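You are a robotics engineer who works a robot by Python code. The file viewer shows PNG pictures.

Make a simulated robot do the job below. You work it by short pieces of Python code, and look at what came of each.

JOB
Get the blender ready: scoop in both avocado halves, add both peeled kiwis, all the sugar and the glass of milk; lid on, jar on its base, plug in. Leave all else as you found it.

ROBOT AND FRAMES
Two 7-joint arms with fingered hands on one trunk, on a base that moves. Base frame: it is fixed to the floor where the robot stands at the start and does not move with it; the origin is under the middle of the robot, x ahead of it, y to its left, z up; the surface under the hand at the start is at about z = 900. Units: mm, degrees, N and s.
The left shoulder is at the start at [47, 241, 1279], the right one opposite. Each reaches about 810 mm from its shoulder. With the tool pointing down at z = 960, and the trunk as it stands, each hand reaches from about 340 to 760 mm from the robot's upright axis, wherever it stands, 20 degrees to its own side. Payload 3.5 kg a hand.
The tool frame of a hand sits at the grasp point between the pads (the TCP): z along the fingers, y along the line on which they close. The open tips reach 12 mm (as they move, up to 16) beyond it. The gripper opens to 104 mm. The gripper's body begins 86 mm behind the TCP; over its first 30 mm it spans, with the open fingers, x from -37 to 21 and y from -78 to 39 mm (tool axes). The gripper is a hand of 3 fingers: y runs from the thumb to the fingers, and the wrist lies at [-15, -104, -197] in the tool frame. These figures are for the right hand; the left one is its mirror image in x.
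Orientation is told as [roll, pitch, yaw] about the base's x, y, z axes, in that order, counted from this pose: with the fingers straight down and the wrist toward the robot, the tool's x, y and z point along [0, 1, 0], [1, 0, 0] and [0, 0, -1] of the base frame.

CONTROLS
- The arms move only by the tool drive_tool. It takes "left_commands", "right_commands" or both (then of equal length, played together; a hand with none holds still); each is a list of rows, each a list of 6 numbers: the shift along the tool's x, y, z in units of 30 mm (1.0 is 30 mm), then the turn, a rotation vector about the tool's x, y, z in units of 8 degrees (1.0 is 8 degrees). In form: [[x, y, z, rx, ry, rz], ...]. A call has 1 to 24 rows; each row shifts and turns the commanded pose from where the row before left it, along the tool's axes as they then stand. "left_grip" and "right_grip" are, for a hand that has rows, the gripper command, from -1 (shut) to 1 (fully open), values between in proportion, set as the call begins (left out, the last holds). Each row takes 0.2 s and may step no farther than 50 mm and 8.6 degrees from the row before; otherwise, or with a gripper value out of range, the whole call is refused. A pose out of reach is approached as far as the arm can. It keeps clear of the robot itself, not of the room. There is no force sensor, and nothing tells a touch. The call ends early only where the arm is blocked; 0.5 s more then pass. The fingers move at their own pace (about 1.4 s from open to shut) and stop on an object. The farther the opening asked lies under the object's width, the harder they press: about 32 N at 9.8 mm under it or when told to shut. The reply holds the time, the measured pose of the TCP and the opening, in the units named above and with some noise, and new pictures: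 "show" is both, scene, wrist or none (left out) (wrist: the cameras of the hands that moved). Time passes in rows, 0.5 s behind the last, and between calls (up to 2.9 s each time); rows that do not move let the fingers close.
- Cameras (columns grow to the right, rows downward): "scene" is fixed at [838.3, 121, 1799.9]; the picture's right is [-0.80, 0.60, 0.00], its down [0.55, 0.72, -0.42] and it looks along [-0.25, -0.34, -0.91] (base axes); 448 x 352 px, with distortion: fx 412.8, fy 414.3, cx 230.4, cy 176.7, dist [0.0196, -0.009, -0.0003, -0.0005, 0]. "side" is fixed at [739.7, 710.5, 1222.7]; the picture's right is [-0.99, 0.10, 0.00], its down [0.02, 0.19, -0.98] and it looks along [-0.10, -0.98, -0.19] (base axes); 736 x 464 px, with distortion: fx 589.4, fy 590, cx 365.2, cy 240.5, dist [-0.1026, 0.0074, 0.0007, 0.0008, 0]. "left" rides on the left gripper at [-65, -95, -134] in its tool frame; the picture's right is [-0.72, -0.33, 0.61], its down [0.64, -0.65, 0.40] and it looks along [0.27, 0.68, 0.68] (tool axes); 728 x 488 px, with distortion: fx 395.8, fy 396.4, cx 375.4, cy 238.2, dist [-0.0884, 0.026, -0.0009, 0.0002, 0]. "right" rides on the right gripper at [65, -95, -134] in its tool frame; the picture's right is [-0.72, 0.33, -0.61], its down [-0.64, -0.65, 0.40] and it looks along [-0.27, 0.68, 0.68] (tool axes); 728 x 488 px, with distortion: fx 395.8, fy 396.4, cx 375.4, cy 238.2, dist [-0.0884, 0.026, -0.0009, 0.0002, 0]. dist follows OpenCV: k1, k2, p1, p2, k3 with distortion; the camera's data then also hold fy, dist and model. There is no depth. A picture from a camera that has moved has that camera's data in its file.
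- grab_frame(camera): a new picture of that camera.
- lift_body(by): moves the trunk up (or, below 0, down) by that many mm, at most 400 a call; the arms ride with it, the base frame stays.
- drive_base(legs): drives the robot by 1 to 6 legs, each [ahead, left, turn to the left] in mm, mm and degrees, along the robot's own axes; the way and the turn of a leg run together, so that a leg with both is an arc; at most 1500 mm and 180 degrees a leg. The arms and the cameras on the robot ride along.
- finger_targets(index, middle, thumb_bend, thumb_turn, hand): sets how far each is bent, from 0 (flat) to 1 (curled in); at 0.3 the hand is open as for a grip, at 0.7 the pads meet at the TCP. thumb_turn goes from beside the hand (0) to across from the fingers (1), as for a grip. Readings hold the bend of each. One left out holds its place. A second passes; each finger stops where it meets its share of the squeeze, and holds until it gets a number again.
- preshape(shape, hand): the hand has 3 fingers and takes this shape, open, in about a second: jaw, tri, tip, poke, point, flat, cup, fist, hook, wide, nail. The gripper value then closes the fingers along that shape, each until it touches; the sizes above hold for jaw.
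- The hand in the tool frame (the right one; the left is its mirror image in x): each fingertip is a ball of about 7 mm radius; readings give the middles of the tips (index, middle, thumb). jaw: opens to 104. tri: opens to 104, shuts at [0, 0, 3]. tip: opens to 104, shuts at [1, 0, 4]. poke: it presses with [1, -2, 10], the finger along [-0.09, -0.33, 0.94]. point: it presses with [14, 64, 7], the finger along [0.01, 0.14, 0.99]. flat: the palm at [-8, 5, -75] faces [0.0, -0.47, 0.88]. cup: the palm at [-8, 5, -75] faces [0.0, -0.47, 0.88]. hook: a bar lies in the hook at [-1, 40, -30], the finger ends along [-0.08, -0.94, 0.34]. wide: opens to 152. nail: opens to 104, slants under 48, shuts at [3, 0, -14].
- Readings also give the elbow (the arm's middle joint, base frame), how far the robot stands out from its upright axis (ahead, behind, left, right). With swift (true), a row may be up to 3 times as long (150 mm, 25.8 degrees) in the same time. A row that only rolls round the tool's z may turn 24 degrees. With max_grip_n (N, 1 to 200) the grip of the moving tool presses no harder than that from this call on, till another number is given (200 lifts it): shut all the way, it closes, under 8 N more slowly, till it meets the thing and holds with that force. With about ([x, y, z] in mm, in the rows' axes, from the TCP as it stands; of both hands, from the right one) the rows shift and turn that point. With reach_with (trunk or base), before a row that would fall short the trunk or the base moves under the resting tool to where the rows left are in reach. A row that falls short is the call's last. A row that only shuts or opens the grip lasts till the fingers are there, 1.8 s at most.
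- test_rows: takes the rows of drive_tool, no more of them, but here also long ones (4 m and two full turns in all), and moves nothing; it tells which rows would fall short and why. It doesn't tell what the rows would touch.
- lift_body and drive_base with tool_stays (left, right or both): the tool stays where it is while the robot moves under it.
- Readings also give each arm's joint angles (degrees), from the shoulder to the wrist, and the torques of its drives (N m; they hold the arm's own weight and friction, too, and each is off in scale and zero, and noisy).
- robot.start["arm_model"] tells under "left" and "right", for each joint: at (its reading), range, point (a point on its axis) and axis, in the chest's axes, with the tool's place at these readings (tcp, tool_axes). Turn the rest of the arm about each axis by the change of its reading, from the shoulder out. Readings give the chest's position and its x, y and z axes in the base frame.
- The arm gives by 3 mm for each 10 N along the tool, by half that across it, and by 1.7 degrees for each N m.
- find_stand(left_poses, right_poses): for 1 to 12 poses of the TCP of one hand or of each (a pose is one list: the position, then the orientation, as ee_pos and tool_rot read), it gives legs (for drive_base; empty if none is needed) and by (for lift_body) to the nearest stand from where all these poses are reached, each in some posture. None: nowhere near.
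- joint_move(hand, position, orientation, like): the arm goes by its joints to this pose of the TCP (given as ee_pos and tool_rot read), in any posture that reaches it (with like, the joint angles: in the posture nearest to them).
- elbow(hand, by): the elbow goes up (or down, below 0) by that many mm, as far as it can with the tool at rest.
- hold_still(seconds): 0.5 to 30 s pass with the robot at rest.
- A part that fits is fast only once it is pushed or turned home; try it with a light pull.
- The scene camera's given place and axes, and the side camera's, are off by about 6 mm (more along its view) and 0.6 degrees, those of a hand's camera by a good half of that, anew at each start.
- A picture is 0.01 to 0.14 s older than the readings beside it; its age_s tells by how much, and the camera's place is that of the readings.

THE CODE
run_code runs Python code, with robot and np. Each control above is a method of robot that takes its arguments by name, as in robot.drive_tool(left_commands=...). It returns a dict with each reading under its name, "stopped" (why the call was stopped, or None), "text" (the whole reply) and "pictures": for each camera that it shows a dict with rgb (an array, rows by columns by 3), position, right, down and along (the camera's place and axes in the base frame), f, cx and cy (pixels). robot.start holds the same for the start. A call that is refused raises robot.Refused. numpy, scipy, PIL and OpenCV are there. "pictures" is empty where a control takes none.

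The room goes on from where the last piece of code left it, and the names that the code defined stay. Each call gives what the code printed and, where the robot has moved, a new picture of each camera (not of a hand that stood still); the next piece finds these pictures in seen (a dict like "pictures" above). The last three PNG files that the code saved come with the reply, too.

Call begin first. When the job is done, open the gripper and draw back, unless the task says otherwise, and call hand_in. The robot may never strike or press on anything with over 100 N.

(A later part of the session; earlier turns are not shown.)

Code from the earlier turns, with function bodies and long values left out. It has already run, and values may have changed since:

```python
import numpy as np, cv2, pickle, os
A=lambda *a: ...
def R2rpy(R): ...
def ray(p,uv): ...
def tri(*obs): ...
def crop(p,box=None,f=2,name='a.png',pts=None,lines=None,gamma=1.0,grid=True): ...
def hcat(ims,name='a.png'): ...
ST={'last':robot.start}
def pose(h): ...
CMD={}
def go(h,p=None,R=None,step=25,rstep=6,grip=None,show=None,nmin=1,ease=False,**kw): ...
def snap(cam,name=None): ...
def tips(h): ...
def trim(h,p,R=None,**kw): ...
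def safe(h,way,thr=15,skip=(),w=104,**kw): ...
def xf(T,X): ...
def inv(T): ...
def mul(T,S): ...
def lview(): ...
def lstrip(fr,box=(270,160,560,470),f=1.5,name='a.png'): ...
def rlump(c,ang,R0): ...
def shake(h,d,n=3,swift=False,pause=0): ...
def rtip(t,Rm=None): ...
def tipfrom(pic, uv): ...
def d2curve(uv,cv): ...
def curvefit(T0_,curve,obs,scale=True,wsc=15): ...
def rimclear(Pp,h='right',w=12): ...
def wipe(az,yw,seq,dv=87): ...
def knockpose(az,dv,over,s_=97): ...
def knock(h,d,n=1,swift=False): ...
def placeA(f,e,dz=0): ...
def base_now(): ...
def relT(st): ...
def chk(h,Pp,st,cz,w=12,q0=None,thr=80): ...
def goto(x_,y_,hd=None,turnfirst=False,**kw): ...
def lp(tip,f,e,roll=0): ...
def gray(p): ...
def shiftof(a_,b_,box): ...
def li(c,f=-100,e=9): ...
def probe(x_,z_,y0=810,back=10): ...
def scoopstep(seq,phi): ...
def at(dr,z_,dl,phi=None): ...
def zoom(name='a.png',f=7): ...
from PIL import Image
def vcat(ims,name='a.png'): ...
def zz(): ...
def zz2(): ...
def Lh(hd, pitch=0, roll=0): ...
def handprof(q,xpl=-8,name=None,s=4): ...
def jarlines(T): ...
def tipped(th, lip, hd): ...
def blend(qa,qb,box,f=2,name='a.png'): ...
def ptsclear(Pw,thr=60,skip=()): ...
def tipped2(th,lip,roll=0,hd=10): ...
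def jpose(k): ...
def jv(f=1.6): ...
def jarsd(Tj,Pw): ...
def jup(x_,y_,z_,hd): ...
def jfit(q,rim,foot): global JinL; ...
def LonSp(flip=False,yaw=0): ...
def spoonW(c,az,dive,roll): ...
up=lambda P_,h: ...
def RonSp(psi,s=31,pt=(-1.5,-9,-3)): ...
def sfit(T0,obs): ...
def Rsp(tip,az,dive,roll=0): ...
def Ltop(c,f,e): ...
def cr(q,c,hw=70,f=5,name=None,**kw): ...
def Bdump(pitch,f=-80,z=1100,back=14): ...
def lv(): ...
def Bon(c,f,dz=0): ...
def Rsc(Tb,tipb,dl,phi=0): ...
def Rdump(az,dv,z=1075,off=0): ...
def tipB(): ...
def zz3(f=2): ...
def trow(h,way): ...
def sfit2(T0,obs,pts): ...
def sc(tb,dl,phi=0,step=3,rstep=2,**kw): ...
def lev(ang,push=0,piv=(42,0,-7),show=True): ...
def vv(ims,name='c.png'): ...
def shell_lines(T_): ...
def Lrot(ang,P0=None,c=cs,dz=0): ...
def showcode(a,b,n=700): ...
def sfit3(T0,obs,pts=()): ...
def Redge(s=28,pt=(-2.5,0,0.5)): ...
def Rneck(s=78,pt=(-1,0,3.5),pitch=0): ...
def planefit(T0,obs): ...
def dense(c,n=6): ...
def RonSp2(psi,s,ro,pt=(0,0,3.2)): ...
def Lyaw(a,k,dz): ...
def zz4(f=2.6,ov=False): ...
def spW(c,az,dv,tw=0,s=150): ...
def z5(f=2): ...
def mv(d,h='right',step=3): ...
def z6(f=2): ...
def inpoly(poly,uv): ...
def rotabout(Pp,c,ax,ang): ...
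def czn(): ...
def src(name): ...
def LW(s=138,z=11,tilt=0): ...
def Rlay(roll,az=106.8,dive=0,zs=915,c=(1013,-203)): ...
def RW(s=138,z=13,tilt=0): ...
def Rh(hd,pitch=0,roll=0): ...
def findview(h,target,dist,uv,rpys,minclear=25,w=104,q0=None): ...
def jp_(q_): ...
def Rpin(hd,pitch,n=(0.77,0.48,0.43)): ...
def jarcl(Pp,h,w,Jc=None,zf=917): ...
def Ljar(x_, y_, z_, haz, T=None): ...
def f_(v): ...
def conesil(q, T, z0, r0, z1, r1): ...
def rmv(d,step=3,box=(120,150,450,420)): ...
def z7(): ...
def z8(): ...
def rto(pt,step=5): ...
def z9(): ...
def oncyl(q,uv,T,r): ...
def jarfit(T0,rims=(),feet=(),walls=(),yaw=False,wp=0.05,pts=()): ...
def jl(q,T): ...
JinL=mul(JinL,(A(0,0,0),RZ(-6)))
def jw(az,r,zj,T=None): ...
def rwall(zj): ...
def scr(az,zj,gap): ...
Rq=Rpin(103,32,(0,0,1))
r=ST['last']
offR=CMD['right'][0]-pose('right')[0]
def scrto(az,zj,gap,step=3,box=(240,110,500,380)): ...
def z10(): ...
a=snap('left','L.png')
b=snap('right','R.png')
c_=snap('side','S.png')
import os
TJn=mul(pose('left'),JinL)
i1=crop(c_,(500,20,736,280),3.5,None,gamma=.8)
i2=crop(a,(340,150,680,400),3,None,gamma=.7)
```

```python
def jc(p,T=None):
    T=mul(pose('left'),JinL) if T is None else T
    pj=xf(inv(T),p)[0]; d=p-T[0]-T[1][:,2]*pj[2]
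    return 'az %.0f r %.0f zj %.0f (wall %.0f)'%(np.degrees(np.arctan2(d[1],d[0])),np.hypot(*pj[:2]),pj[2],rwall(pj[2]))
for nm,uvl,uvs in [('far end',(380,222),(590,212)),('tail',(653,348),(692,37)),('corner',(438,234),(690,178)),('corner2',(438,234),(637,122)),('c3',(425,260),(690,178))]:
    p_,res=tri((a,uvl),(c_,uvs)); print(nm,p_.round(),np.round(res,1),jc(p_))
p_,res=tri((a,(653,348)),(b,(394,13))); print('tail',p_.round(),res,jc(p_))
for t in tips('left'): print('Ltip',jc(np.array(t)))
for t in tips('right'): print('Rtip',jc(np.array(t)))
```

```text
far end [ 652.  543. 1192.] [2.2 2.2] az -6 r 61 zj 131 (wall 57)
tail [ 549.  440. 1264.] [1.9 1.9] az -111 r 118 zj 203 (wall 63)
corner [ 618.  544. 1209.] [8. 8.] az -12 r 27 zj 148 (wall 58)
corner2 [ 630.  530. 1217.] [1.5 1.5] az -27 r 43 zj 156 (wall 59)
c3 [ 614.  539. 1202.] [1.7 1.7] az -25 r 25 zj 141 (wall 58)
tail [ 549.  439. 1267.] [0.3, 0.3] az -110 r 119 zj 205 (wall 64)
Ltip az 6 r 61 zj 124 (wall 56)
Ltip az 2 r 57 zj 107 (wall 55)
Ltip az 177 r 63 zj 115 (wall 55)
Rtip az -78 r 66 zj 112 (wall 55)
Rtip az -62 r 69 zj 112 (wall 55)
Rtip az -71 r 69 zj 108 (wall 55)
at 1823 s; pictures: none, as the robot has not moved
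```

```python
src('findview'); src('lookpose')
im0=scrto(-71,108,4)
p_,R_=scr(-75,105,40); go('right',p_,R_,step=8)
vv([z10()])
```

```text
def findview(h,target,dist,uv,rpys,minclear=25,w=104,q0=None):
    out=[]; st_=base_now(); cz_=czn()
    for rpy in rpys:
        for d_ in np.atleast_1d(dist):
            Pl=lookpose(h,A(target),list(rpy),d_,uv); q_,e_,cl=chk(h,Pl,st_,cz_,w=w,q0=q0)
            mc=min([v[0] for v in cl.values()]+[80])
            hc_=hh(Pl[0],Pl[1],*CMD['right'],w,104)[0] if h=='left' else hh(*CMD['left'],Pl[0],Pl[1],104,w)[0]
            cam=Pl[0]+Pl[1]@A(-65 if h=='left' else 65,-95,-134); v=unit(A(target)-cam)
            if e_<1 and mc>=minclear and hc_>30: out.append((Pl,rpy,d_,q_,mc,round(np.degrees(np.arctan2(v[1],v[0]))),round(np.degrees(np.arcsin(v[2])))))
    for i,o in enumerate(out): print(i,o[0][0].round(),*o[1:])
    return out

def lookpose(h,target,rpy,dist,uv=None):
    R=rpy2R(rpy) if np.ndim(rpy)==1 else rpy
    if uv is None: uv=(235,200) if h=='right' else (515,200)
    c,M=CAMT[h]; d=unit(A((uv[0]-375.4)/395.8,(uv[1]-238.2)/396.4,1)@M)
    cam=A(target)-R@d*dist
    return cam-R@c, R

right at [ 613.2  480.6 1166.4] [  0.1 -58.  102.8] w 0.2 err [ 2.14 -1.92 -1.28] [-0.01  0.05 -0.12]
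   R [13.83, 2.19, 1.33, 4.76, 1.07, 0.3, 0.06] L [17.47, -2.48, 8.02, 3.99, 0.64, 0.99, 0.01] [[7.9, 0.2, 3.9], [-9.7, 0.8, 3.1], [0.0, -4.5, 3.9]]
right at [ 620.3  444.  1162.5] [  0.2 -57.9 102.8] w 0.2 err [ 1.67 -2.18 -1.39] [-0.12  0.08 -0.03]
at 1828 s; pictures: scene, right, side, c.png
```

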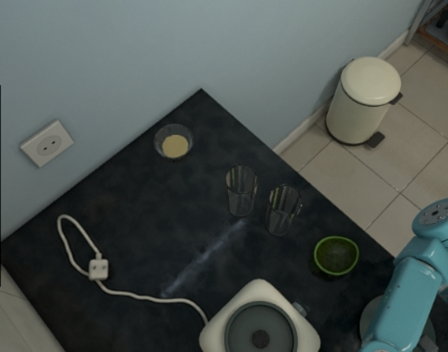

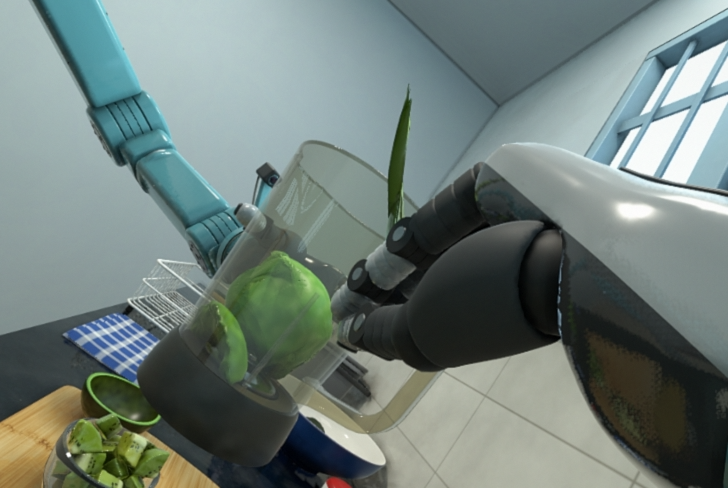

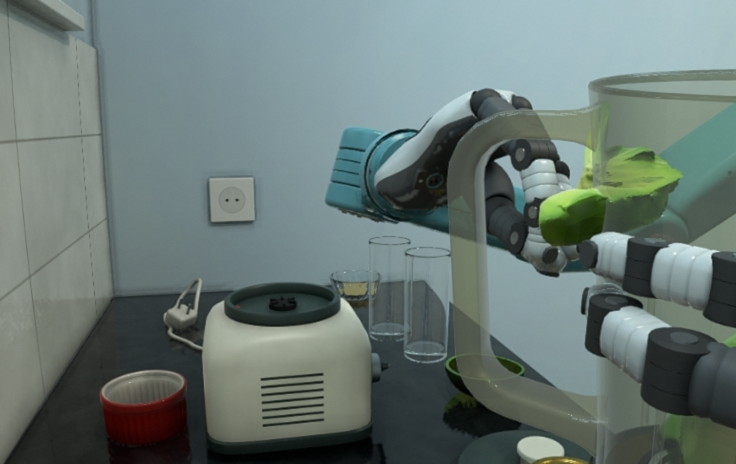

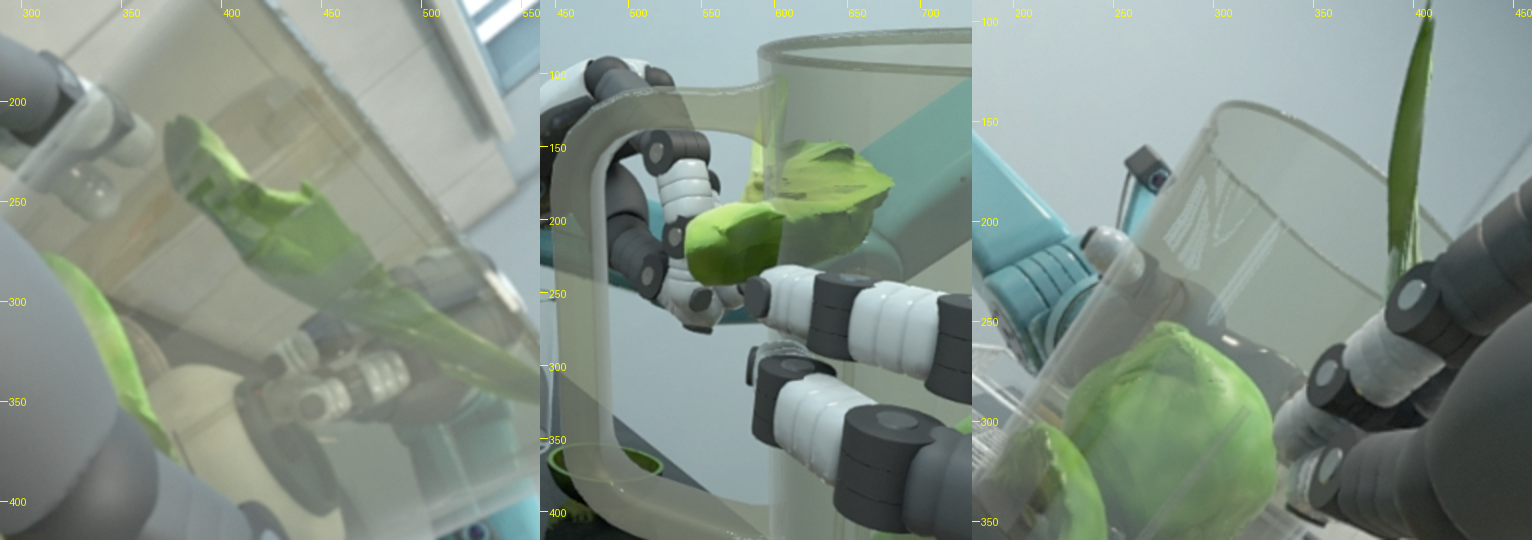

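```python
TJn=mul(pose('left'),JinL); tg=jw(-40,45,135); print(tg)
rp=[R2rpy(Rh(hd,pt,rl)) for hd in (60,90,120) for pt in (20,40,60) for rl in (-60,-30,0,30,60)]
src('Rh')
V=findview('right',tg,[200],(235,200),rp,w=5)
```

```text
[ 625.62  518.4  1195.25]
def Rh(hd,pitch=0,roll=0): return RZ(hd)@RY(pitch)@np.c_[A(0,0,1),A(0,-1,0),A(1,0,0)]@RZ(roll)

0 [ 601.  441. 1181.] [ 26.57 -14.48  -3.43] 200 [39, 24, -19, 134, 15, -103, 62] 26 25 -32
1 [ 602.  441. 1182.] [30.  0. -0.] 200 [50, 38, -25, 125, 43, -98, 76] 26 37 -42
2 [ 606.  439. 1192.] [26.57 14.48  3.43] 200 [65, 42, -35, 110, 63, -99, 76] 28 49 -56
at 1828 s; pictures: none, as the robot has not moved
```

```python
rp=[[r_,p__,y_] for y_ in (0,30,60,90,120) for p__ in (-20,0,20,40) for r_ in (-30,0,30)]
V=findview('right',tg,[230,270],(235,200),rp,w=5,minclear=35)
```

```text
0 [ 536.  441. 1251.] [0, -20, 0] 270 [113, 37, -87, 134, 58, -113, 107] 37 3 -34
1 [ 585.  427. 1187.] [30, -20, 0] 230 [31, 27, -13, 141, 18, -95, 59] 37 29 -26
2 [ 561.  493. 1306.] [-30, 0, 0] 270 [129, 9, -103, 84, 85, -113, 73] 55 -32 -46
3 [ 561.  441. 1279.] [0, 0, 0] 270 [106, 37, -71, 113, 71, -113, 87] 43 4 -54
4 [ 585.  427. 1202.] [30, 0, 0] 230 [52, 42, -24, 129, 48, -100, 80] 37 37 -42
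5 [ 561.  410. 1229.] [30, 0, 0] 270 [57, 47, -24, 133, 56, -102, 85] 56 37 -42
6 [ 603.  493. 1322.] [-30, 20, 0] 270 [125, 1, -105, 48, 92, -113, 42] 67 -50 -62
7 [ 593.  441. 1296.] [0, 20, 0] 270 [108, 32, -71, 85, 83, -113, 71] 53 9 -73
8 [ 589.  427. 1215.] [30, 20, 0] 230 [68, 45, -34, 111, 71, -101, 84] 37 54 -57
9 [ 576.  410. 1249.] [30, 20, 0] 270 [73, 48, -34, 113, 77, -103, 86] 55 54 -57
10 [ 630.  441. 1301.] [0, 40, 0] 270 [115, 19, -88, 42, 100, -113, 47] 60 145 -85
11 [ 598.  427. 1227.] [30, 40, 0] 230 [77, 42, -42, 90, 87, -105, 82] 38 87 -64
12 [ 598.  410. 1262.] [30, 40, 0] 270 [82, 43, -42, 88, 90, -109, 82] 58 87 -64
13 [ 553.  447. 1277.] [-30, -20, 30] 270 [113, 34, -86, 131, 50, -112, 69] 41 6 -28
14 [ 615.  425. 1229.] [0, -20, 30] 230 [58, 42, -30, 127, 41, -94, 40] 38 33 -34
15 [ 587.  407. 1251.] [0, -20, 30] 270 [62, 47, -29, 133, 47, -97, 45] 56 33 -34
16 [ 617.  388. 1205.] [30, -20, 30] 270 [36, 62, -15, 119, 76, -55, 33] 67 59 -26
17 [ 582.  464. 1306.] [-30, 0, 30] 270 [112, 26, -77, 104, 63, -113, 46] 56 -2 -46
18 [ 608.  419. 1279.] [0, 0, 30] 270 [84, 39, -42, 107, 64, -107, 41] 57 34 -54
19 [ 624.  392. 1229.] [30, 0, 30] 270 [63, 54, -30, 104, 84, -80, 38] 58 67 -42
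20 [ 636.  479. 1286.] [-30, 20, 30] 230 [108, 14, -75, 69, 63, -113, 21] 36 -20 -62
21 [ 619.  485. 1322.] [-30, 20, 30] 270 [115, 12, -81, 67, 71, -113, 22] 67 -20 -62
22 [ 636.  435. 1296.] [0, 20, 30] 270 [99, 27, -55, 72, 72, -113, 29] 56 39 -73
23 [ 637.  400. 1249.] [30, 20, 30] 270 [82, 42, -41, 80, 87, -100, 39] 51 84 -57
24 [ 656.  410. 1262.] [30, 40, 30] 270 [99, 25, -55, 39, 88, -113, 28] 44 117 -64
25 [ 598.  420. 1277.] [-30, -20, 60] 270 [67, 45, -33, 133, 45, -92, 14] 54 36 -28
26 [ 648.  402. 1251.] [0, -20, 60] 270 [62, 51, -26, 106, 79, -73, 0] 47 63 -34
27 [ 684.  401. 1205.] [30, -20, 60] 270 [63, 41, -24, 70, 102, -81, -21] 43 89 -26
28 [ 615.  450. 1306.] [-30, 0, 60] 270 [90, 33, -48, 109, 55, -105, 7] 60 28 -46
29 [ 660.  424. 1279.] [0, 0, 60] 270 [86, 38, -42, 84, 77, -95, -1] 44 64 -54
30 [ 687.  408. 1229.] [30, 0, 60] 270 [82, 34, -38, 53, 94, -95, -12] 38 97 -42
31 [ 655.  489. 1286.] [-30, 20, 60] 230 [98, 17, -60, 77, 56, -108, -8] 36 10 -62
32 [ 636.  486. 1322.] [-30, 20, 60] 270 [103, 17, -60, 77, 60, -111, -7] 67 10 -62
33 [ 677.  452. 1296.] [0, 20, 60] 270 [103, 17, -55, 46, 73, -107, -12] 48 69 -73
34 [ 651.  420. 1277.] [-30, -20, 90] 270 [62, 48, -23, 109, 79, -71, -32] 49 66 -28
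35 [ 651.  454. 1306.] [-30, 0, 90] 270 [85, 37, -40, 97, 73, -90, -30] 62 58 -46
36 [ 703.  454. 1279.] [0, 0, 90] 270 [97, 21, -44, 42, 84, -99, -48] 37 94 -54
37 [ 665.  508. 1286.] [-30, 20, 90] 230 [95, 20, -55, 77, 65, -99, -36] 35 40 -62
38 [ 651.  496. 1322.] [-30, 20, 90] 270 [99, 21, -54, 78, 68, -103, -35] 67 40 -62
39 [ 651.  540. 1322.] [-30, 40, 90] 270 [109, 1, -66, 49, 63, -108, -47] 64 -2 -69
40 [ 697.  446. 1277.] [-30, -20, 120] 270 [76, 32, -23, 66, 98, -90, -77] 39 96 -28
41 [ 680.  475. 1306.] [-30, 0, 120] 270 [87, 28, -35, 70, 87, -95, -71] 62 88 -46
42 [ 659.  511. 1322.] [-30, 20, 120] 270 [97, 20, -47, 71, 77, -101, -67] 67 70 -62
43 [ 637.  550. 1322.] [-30, 40, 120] 270 [104, 9, -59, 67, 69, -106, -66] 64 28 -69
at 1828 s; pictures: none, as the robot has not moved
```

```python
safe('right',[(A(660,410,1165),None),(A(675,405,1250),Rpin(95,50,(0,0,1))),(V[29][0][0],V[29][0][1])],thr=10,w=5,step=15)
b1=snap('right')
safe('right',[(V[38][0][0],V[38][0][1])],thr=10,w=5,step=15)
b2=snap('right'); a=snap('left'); c_=snap('side')
vv([crop(b1,(80,60,440,340),3,None,gamma=.7),crop(b2,(80,60,440,340),3,None,gamma=.7)])
```

```text
right at [ 662.5  422.1 1277.1] [ 0.   0.4 59.8] w 0.2 err [ 2.18 -1.61 -1.54] [-0.35  0.2  -0.2 ]
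right at [ 653.   495.2 1320.5] [-30.1  20.   89.9] w 0.2 err [ 2.04 -0.38 -1.09] [-0.   -0.09 -0.07]
at 1837 s; pictures: scene, right, side, c.png
```

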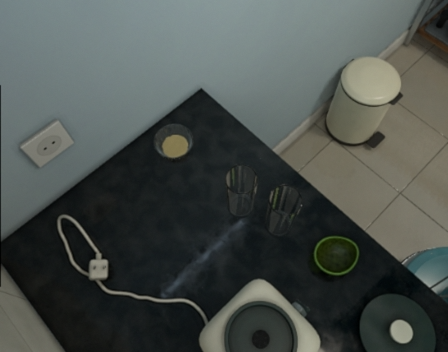

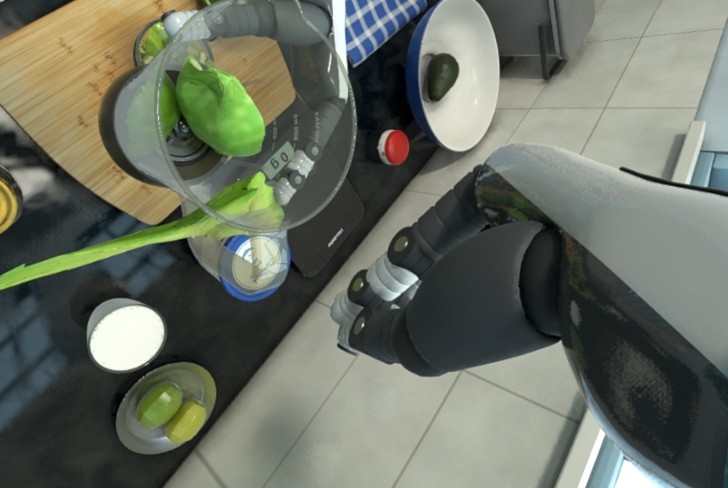

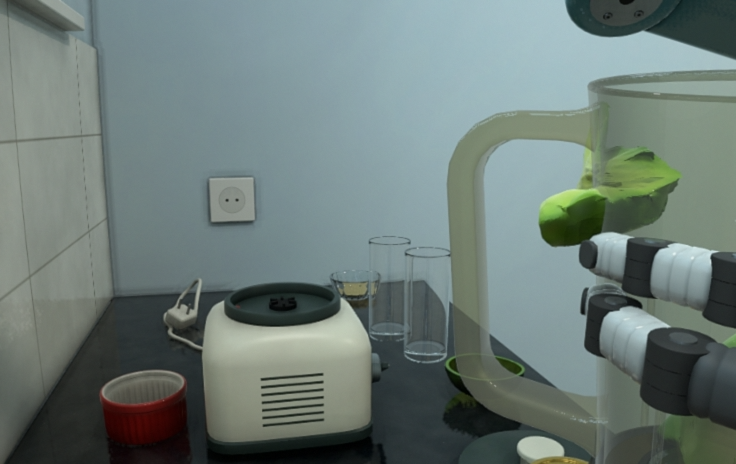

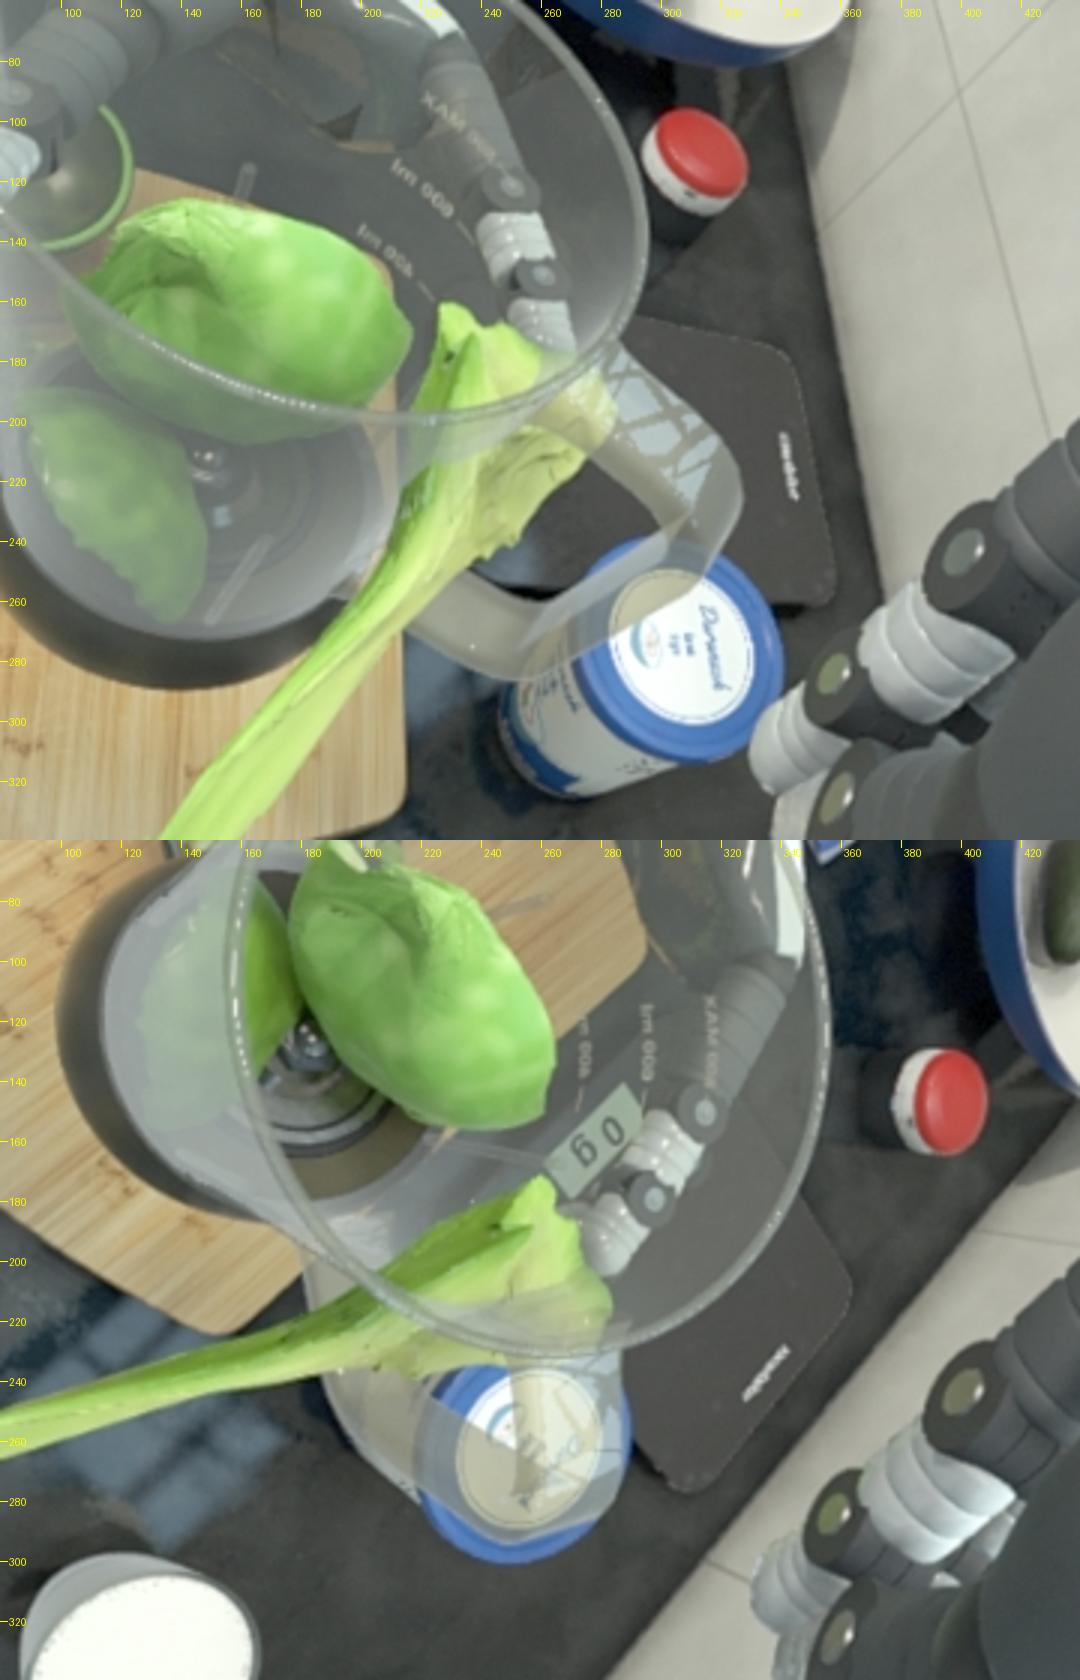

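```python
for nm,u1,u2 in [('inner corner',(228,161),(260,172)),('dimple',(229,178),(244,189)),('far end',(285,197),(283,213)),('outer edge',(247,245),(212,237)),('ridge',(238,172),(255,189)),('dark dot',(237,246),(205,236))]:
    p_,res=tri((b1,u1),(b2,u2)); print(nm,p_.round(),np.round(res,1),jc(p_))
p_,res=tri((b2,(260,172)),(c_,(680,175))); print('corner w side',p_.round(),res,jc(p_))
p_,res=tri((b1,(228,161)),(c_,(680,175))); print('corner w side',p_.round(),res,jc(p_))
TJn=mul(pose('left'),JinL)
vv([hcat([crop(b1,(0,0,440,488),1.8,None,gamma=.7,lines=jarlines(TJn)),crop(b2,(0,0,440,488),1.8,None,gamma=.7,lines=jarlines(TJn))],None) or Image.new('RGB',(1,1))]) if False else None
i1=crop(b1,(0,0,440,488),1.8,None,gamma=.7,lines=jarlines(TJn)); i2=crop(b2,(0,0,440,488),1.8,None,gamma=.7,lines=jarlines(TJn))
hcat([i1,i2],'c.png')
```

```text
inner corner [ 618.  540. 1203.] [0.8 0.8] az -15 r 28 zj 143 (wall 58)
dimple [ 618.  522. 1210.] [0.8 0.8] az -43 r 37 zj 150 (wall 59)
far end [ 683.  567. 1146.] [2.8 2.8] az 12 r 94 zj 85 (wall 53)
outer edge [ 644.  498. 1178.] [0.7 0.7] az -43 r 73 zj 118 (wall 56)
ridge [ 623.  528. 1210.] [1.2 1.2] az -31 r 37 zj 150 (wall 59)
dark dot [ 637.  493. 1185.] [0.4 0.4] az -50 r 71 zj 125 (wall 56)
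corner w side [ 618.  540. 1201.] [0.3, 0.3] az -15 r 28 zj 141 (wall 58)
corner w side [ 620.  542. 1202.] [0.0, 0.0] az -11 r 29 zj 141 (wall 58)
at 1837 s; pictures: c.png
```

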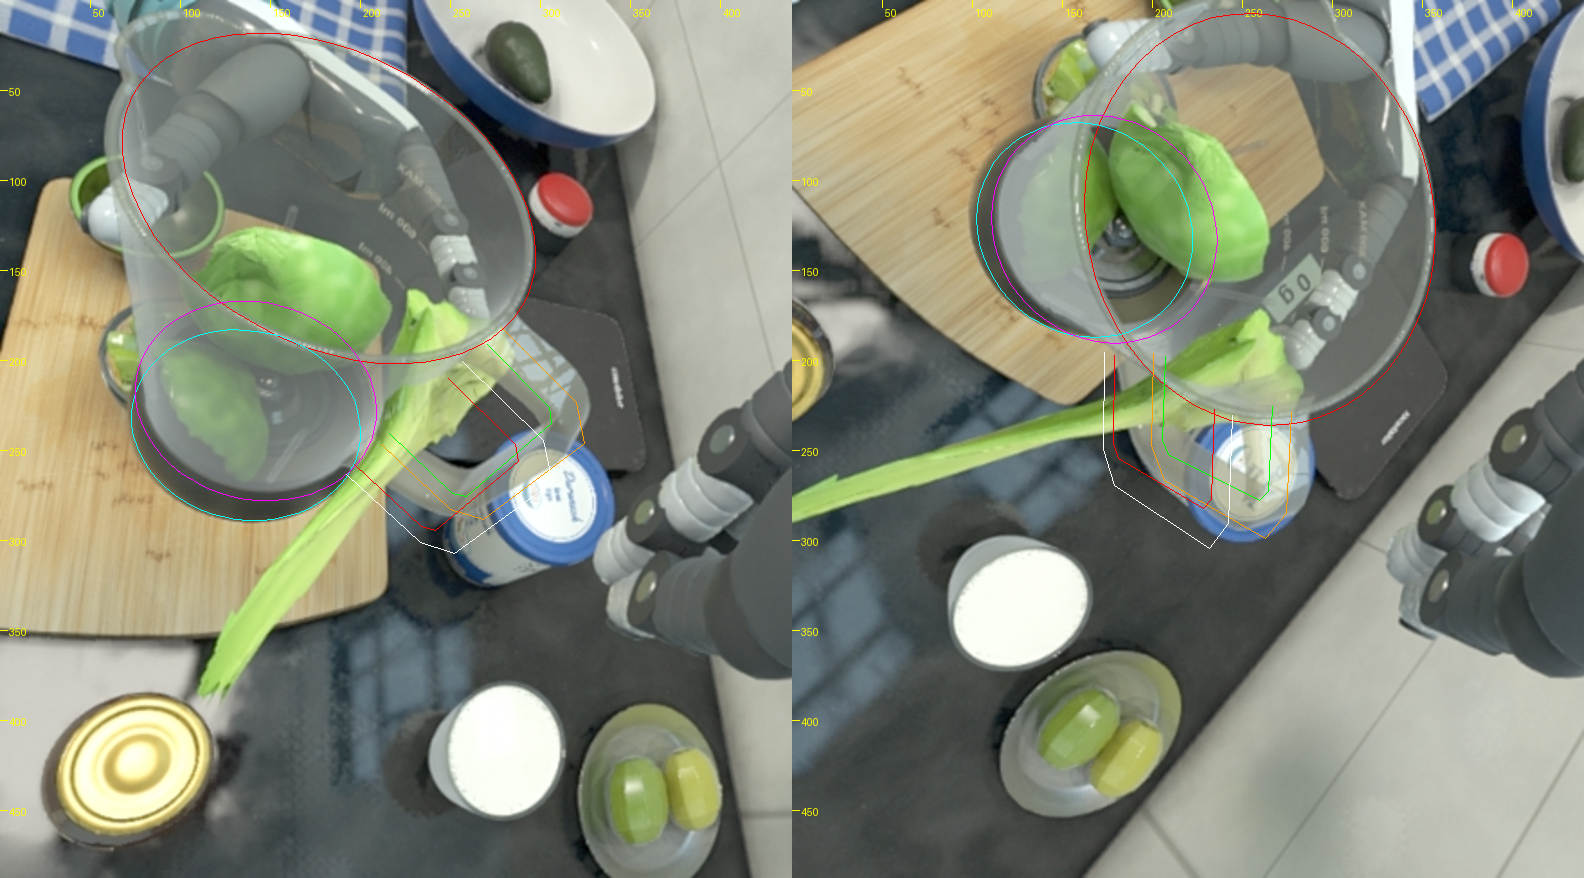

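```python
rp=[[r_,p__,y_] for y_ in (60,90,120) for p__ in (30,40,50) for r_ in (-20,-10,0)]
V=findview('right',jw(-35,55,135),[250],(235,200),rp,w=5,minclear=30)
```

```text
0 [ 678.  491. 1299.] [-20, 30, 60] 250 [108, 4, -63, 38, 60, -107, -23] 50 -2 -75
1 [ 685.  515. 1299.] [-20, 30, 90] 250 [107, 5, -61, 40, 67, -103, -49] 52 28 -75
2 [ 679.  539. 1299.] [-20, 30, 120] 250 [106, 5, -59, 42, 74, -102, -75] 47 58 -75
3 [ 670.  555. 1298.] [-20, 40, 120] 250 [108, -1, -65, 39, 70, -103, -75] 42 19 -76
4 [ 661.  570. 1293.] [-20, 50, 120] 250 [109, -8, -71, 35, 66, -104, -76] 35 -12 -72
at 1837 s; pictures: none, as the robot has not moved
```

```python
safe('right',[(V[3][0][0]+A(0,0,10),V[3][0][1])],thr=10,w=5,step=15)
b3=snap('right')
cam=b3['position']; print(np.round(cam), jc(A(cam)))
TJn=mul(pose('left'),JinL)
L=[np.array([jw(az,rwall(z_),z_) for az in range(-90,30,3)]) for z_ in (120,135,150)]
i1=crop(b3,(120,90,360,330),4,None,gamma=.7); i2=crop(b3,(120,90,360,330),4,None,gamma=.7,lines=L,pts=[jw(az,rwall(135),135) for az in range(-90,30,10)])
hcat([i1,i2],'c.png')
```

```text
right at [ 672.1  552.5 1305.6] [-19.8  40.2 119.7] w 0.2 err [ 2.18 -2.51 -2.11] [-0.25  0.03 -0.43]
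[ 583.  497. 1441.] az -99 r 51 zj 381 (wall 79)
at 1841 s; pictures: scene, right, side, c.png
```

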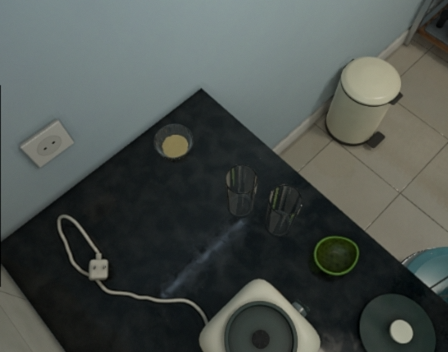

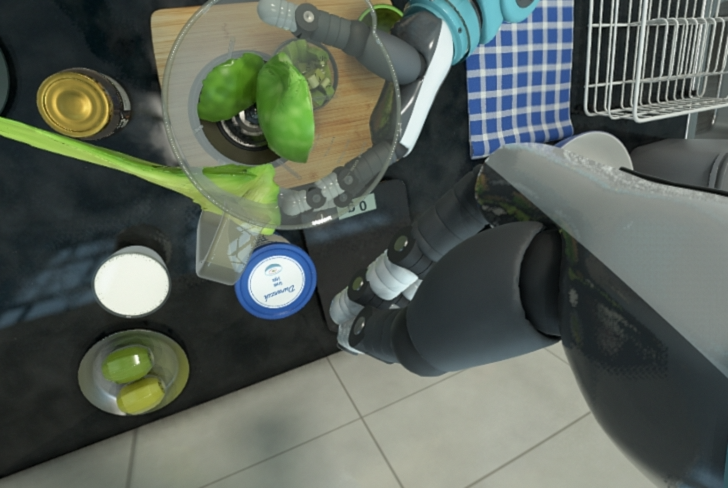

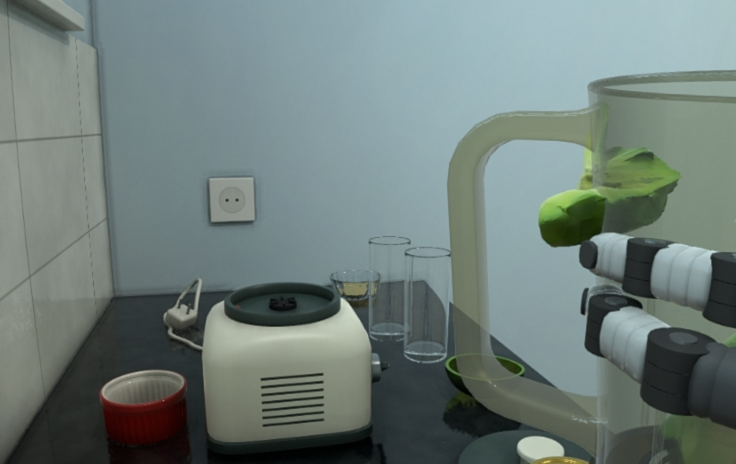

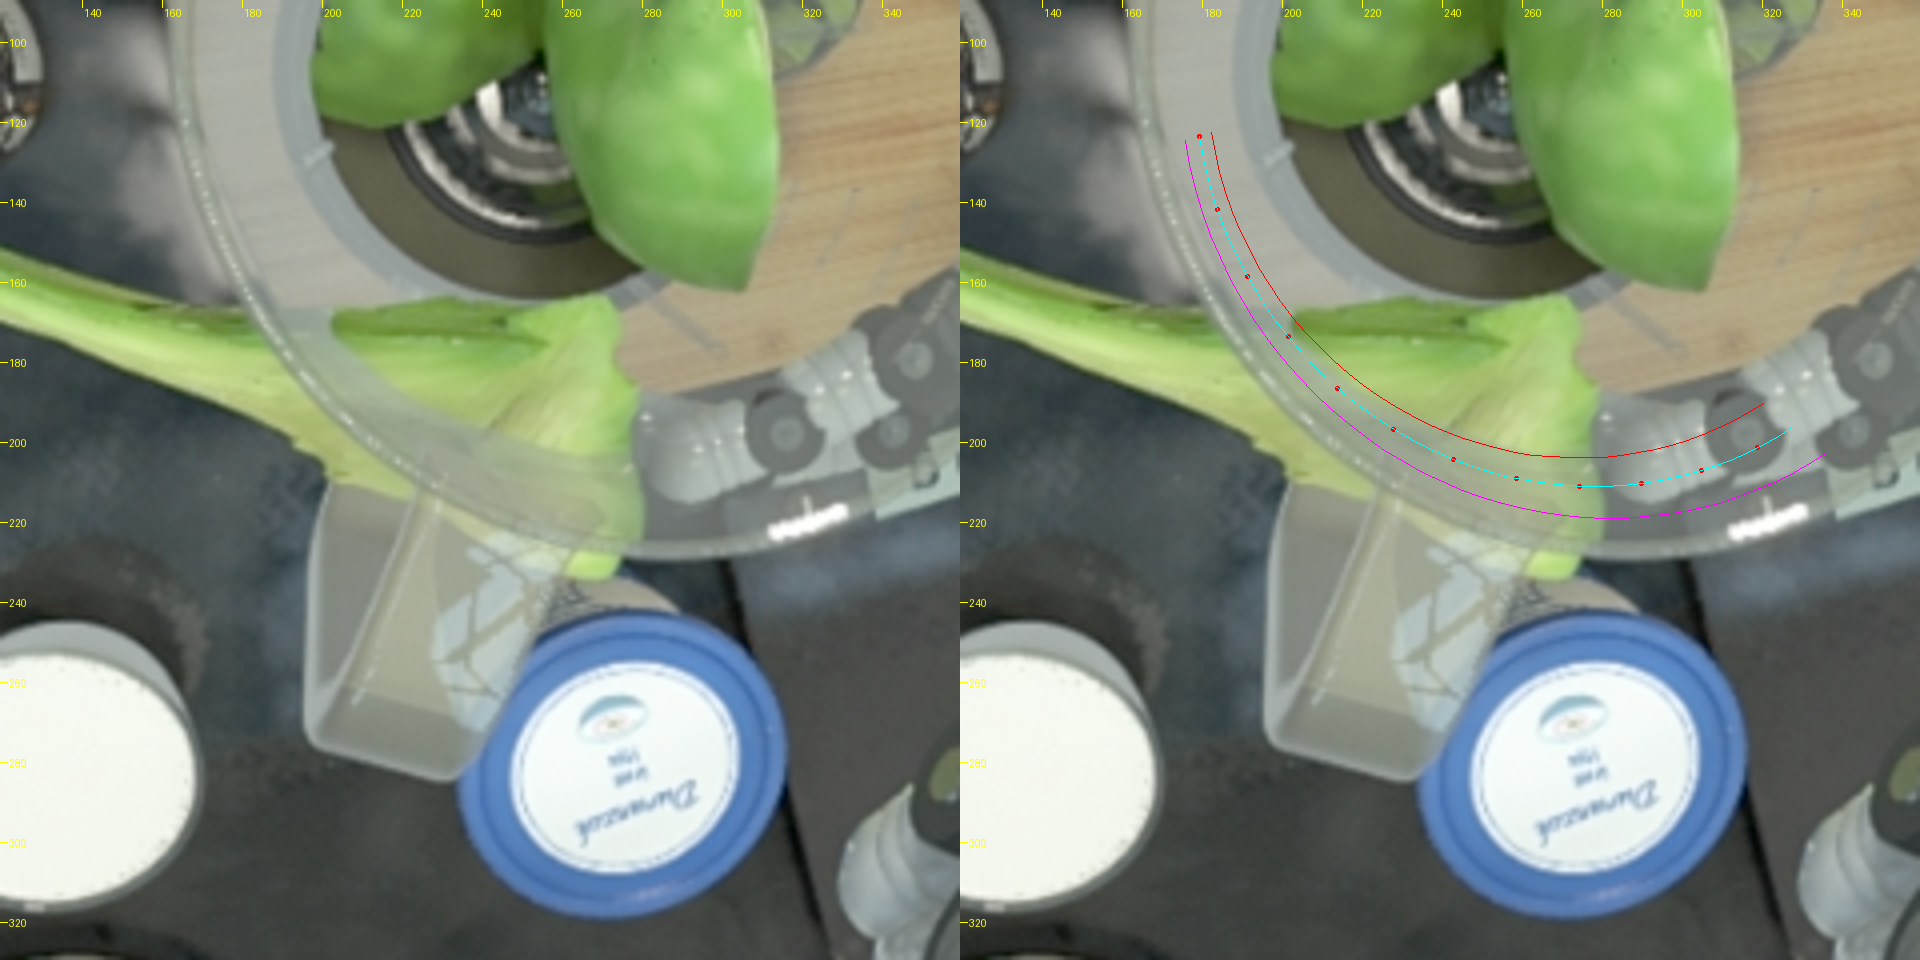

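```python
def online(q1,uv,q2,uva,uvb):
    o2=A(q2['position']); n=np.cross(ray(q2,uva).reshape(3),ray(q2,uvb).reshape(3)); o=A(q1['position']); d=ray(q1,uv).reshape(3)
    return o+d*((o2-o)@n)/(d@n)
for uv in [(115,382),(150,332),(180,292),(205,258),(225,232)]:
    p_=online(b1,uv,b3,(10,128),(180,176)); p2=online(b1,uv,b2,(10,277),(180,228)); print(uv,p_.round(),jc(p_),p2.round())
# refit jar
print(JinL)
for hd,pt,n in [(115,10,(0,0,1)),(115,25,(0,0,1)),(115,10,(0,0,-1)),(115,10,(1,0.3,0)),(115,10,(-1,-.3,0)),(115,-10,(0,0,1))]:
    R_=Rpin(hd,pt,n); p_=jw(-50,66,122)-R_@A(0,3,3)
    print(hd,pt,n,R2rpy(R_).round(),chk('right',(p_,R_),base_now(),czn(),w=2,thr=40))
```

```text
(115, 382) [ 580.  402. 1222.] az -95 r 146 zj 162 (wall 60) [ 580.  402. 1222.]
(150, 332) [ 590.  425. 1217.] az -91 r 123 zj 156 (wall 59) [ 590.  425. 1217.]
(180, 292) [ 602.  449. 1206.] az -84 r 100 zj 145 (wall 58) [ 602.  448. 1209.]
(205, 258) [ 615.  474. 1197.] az -73 r 77 zj 136 (wall 57) [ 614.  472. 1202.]
(225, 232) [ 628.  500. 1185.] az -53 r 60 zj 124 (wall 56) [ 625.  495. 1193.]
(array([116.03,  -0.67,  -2.14]), array([[-0.05,  0.05, -1.  ],
       [-0.8 , -0.6 ,  0.02],
       [-0.6 ,  0.8 ,  0.07]]))
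115 10 (0, 0, 1) [  0. -80. 115.] ([66, 15, -21, 18, 141, -106, -94], 0.2, {'jar': (-17, 'hand8'), 'jarh': (-11, 'hand6')})
115 25 (0, 0, 1) [  0. -65. 115.] ([63, 21, -25, 37, 135, -97, -86], 0.0, {'jar': (-18, 'hand8'), 'jarh': (-12, 'hand6')})
115 10 (0, 0, -1) [  0.  80. -65.] ([129, 43, -145, 114, 70, -3, -170], 125.7, {'jar': (-16, 'hand8'), 'jarh': (-6, 'hand7')})
115 10 (1, 0.3, 0) [80.  1. 25.] ([41, 44, -30, 94, 109, -41, 34], 0.0, {'jar': (-14, 'hand8'), 'jarh': (-27, 'hand7')})
115 10 (-1, -0.3, 0) [ -80.   -1. -155.] ([77, 25, -54, 38, 140, -113, -170], 55.4, {'jar': (-18, 'hand8'), 'jarh': (-23, 'hand10')})
115 -10 (0, 0, 1) [180. -80. -65.] ([56, 10, -8, 23, 149, -106, -92], 15.7, {'honey': (32, 'hand12'), 'milk': (21, 'hand0'), 'jar': (-15, 'hand8'), 'jarh': (-10, 'hand7')})
at 1841 s; pictures: none, as the robot has not moved
```

```python
Rq2=Rpin(120,20,(0,0,1))
def rad(az,r,zj,R=None):
    R=Rq2 if R is None else R
    return (jw(az,r,zj)-R@A(0,0,3.5),R)
p_,R_=rad(-56,125,122)
safe('right',[(A(680,500,1325),[-20,20,100]),(A(690,420,1280),[0,-10,90]),(A(685,405,1220),Rpin(115,35,(0,0,1))),(p_,R_)],thr=5,w=3,step=15)
p_,R_=rad(-53,88,122); go('right',p_,R_,step=6); trim('right',p_)
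offR=CMD['right'][0]-p_
r=ST['last']; print(r['right_joint torques'],r['left_joint torques'])
def z11():
    a=crop(snap('left'),(330,170,600,420),2,None,gamma=.7); b=crop(snap('side'),(470,60,736,310),2,None,gamma=.8); c_=crop(snap('right'),(220,150,470,400),2,None,gamma=.7)
    im=Image.new('RGB',(a.width+b.width+c_.width,a.height)); im.paste(a,(0,0)); im.paste(b,(a.width,0)); im.paste(c_,(a.width+b.width,0)); return im
vv([z11()])
```

```text
Traceback (most recent call last):
  File "code490", line 7, in <module>
    safe('right',[(A(680,500,1325),[-20,20,100]),(A(690,420,1280),[0,-10,90]),(A(685,405,1220),Rpin(115,35,(0,0,1))),(p_,R_)],thr=5,w=3,step=15)
    ~~~~^^^^^^^^^^^^^^^^^^^^^^^^^^^^^^^^^^^^^^^^^^^^^^^^^^^^^^^^^^^^^^^^^^^^^^^^^^^^^^^^^^^^^^^^^^^^^^^^^^^^^^^^^^^^^^^^^^^^^^^^^^^^^^^^^^^^^^^^
  File "code44", line 10, in safe
    if bad or worst>3: raise RuntimeError('unsafe %s ikerr %.1f q %s'%(bad,worst,np.round(q)))
                       ^^^^^^^^^^^^^^^^^^^^^^^^^^^^^^^^^^^^^^^^^^^^^^^^^^^^^^^^^^^^^^^^^^^^^^^
RuntimeError: unsafe {'jarh': (4, 'hand8')} ikerr 26.8 q [  71.   20.  -12.   17.  125. -112.  -88.]
at 1841 s; pictures: none, as the robot has not moved
```

```python
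Rq2=Rpin(110,28,(0,0,1))
p_,R_=rad(-60,115,122)
print(chk('right',(p_,R_),base_now(),czn(),w=2,thr=40), chk('right',rad(-53,66,122),base_now(),czn(),w=2,thr=40))
safe('right',[(A(680,500,1325),[-20,20,100]),(A(680,420,1280),[0,-10,90]),(A(665,410,1220),Rpin(105,40,(0,0,1))),(p_,R_)],thr=3,w=3,step=15)
p_,R_=rad(-54,88,122); go('right',p_,R_,step=6); trim('right',p_)
offR=CMD['right'][0]-p_
r=ST['last']; print(r['right_joint torques'],r['left_joint torques'])
def z11():
    a=crop(snap('left'),(330,170,600,420),2,None,gamma=.7); b=crop(snap('side'),(470,60,736,310),2,None,gamma=.8); c_=crop(snap('right'),(220,150,470,400),2,None,gamma=.7)
    im=Image.new('RGB',(a.width+b.width+c_.width,a.height)); im.paste(a,(0,0)); im.paste(b,(a.width,0)); im.paste(c_,(a.width+b.width,0)); return im
vv([z11()])
```

```text
([60, 29, -25, 45, 136, -94, -83], 0.0, {'jar': (29, 'hand8'), 'jarh': (5, 'hand8')}) ([57, 26, -24, 53, 134, -86, -80], 0.0, {'jar': (-19, 'hand8'), 'jarh': (-5, 'hand6')})
right at [ 653.   447.3 1183. ] [ -0.2 -62.  110.2] w 0.2 err [ 2.74  1.44 -1.2 ] [ 0.03 -0.09  0.02]
right at [ 646.6  472.5 1183. ] [ -0.1 -61.8 110.1] w 0.2 err [ 2.22 -1.26 -0.95] [-0.17 -0.11  0.01]
right at [ 645.5  474.3 1183.7] [ -0.3 -61.8 110.2] w 0.2 err [ 3.33 -0.72 -1.2 ] [-0.14 -0.2  -0.06]
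[14.06, 3.19, 2.02, 4.36, 0.96, 0.18, 0.16] [17.42, -1.18, 9.17, 3.46, 1.0, 0.98, 0.07]
at 1851 s; pictures: scene, right, side, c.png
```

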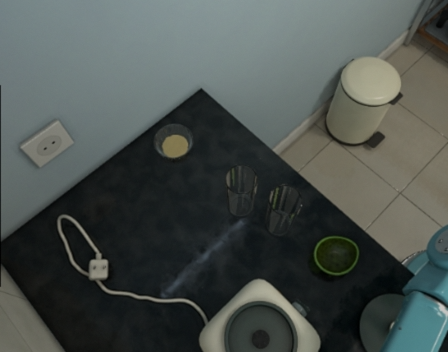

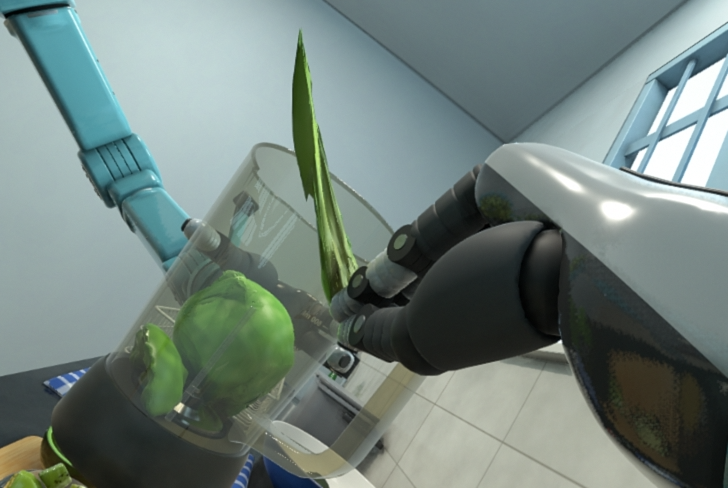

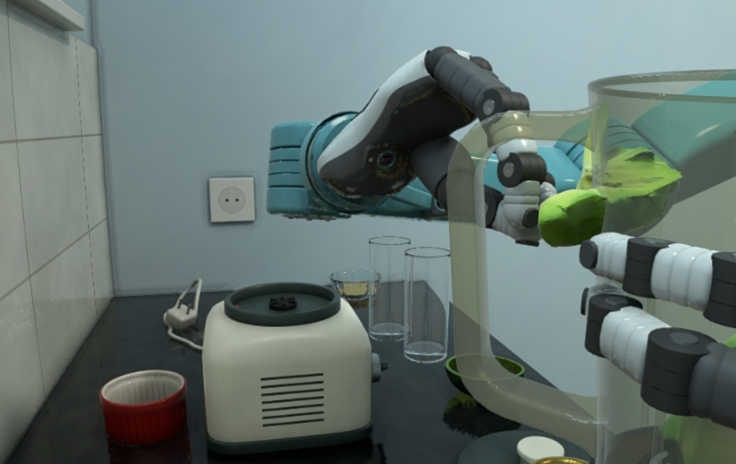

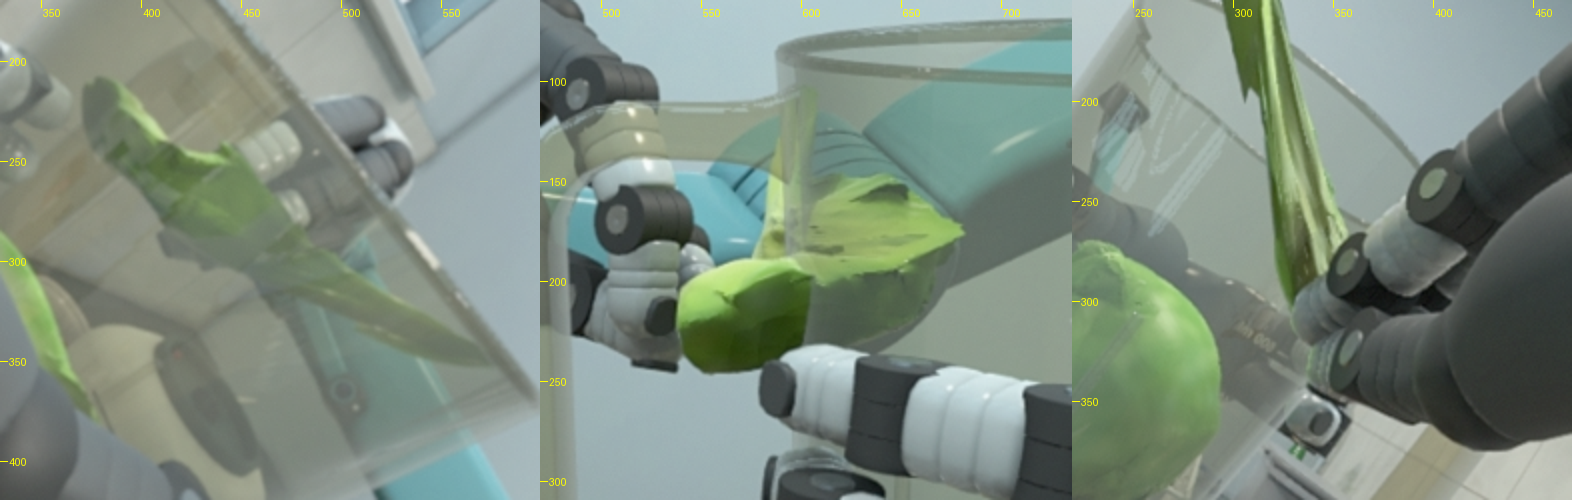

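```python
def radto(az,r_,zj,step=3):
    p,R=rad(az,r_,zj); go('right',p+offR,R,step=step); r=ST['last']
    print('   R',r['right_joint torques'],'L',r['left_joint torques'],'dev',(pose('right')[0]-p).round(1),r['right_fingertips'])
    return z11()
ims=[radto(-52,r_,123) for r_ in (79,74,69)]
vv(ims)
```

```text
right at [ 643.5  481.5 1184.8] [ -0.1 -61.9 110.1] w 0.2 err [ 3.53 -1.86 -1.02] [-0.08 -0.08  0.01]
   R [15.29, 1.79, 1.75, 4.37, 0.92, 0.17, 0.09] L [16.79, -1.06, 9.0, 3.58, 0.95, 0.97, 0.05] dev [ 1.3 -0.6 -0.1] [[7.7, 0.9, 3.6], [-9.6, 2.8, 5.4], [-0.6, -3.6, 3.5]]
right at [ 640.5  486.3 1183.9] [ -0.2 -61.7 110.2] w 0.2 err [ 3.6  -1.3  -2.01] [-0.25 -0.19  0.02]
   R [15.16, 0.89, 1.56, 4.33, 1.05, 0.1, 0.03] L [16.85, -1.46, 9.09, 3.67, 0.83, 0.97, 0.01] dev [ 1.4 -0.  -1.1] [[7.7, 0.9, 3.6], [-9.6, 2.8, 5.4], [-0.6, -3.6, 3.5]]
right at [ 636.4  488.5 1184.6] [ -0.1 -61.8 110. ] w 0.2 err [ 4.7  -3.95 -1.29] [-0.17 -0.11 -0.09]
   R [14.55, -0.45, 0.97, 5.71, 1.19, -0.05, 0.19] L [16.48, -2.69, 8.49, 3.48, 0.77, 0.55, 0.02] dev [ 2.5 -2.7 -0.3] [[7.1, 0.0, 2.7], [-7.8, 1.9, 4.2], [-0.8, -4.1, 4.9]]
at 1857 s; pictures: scene, right, side, c.png
```

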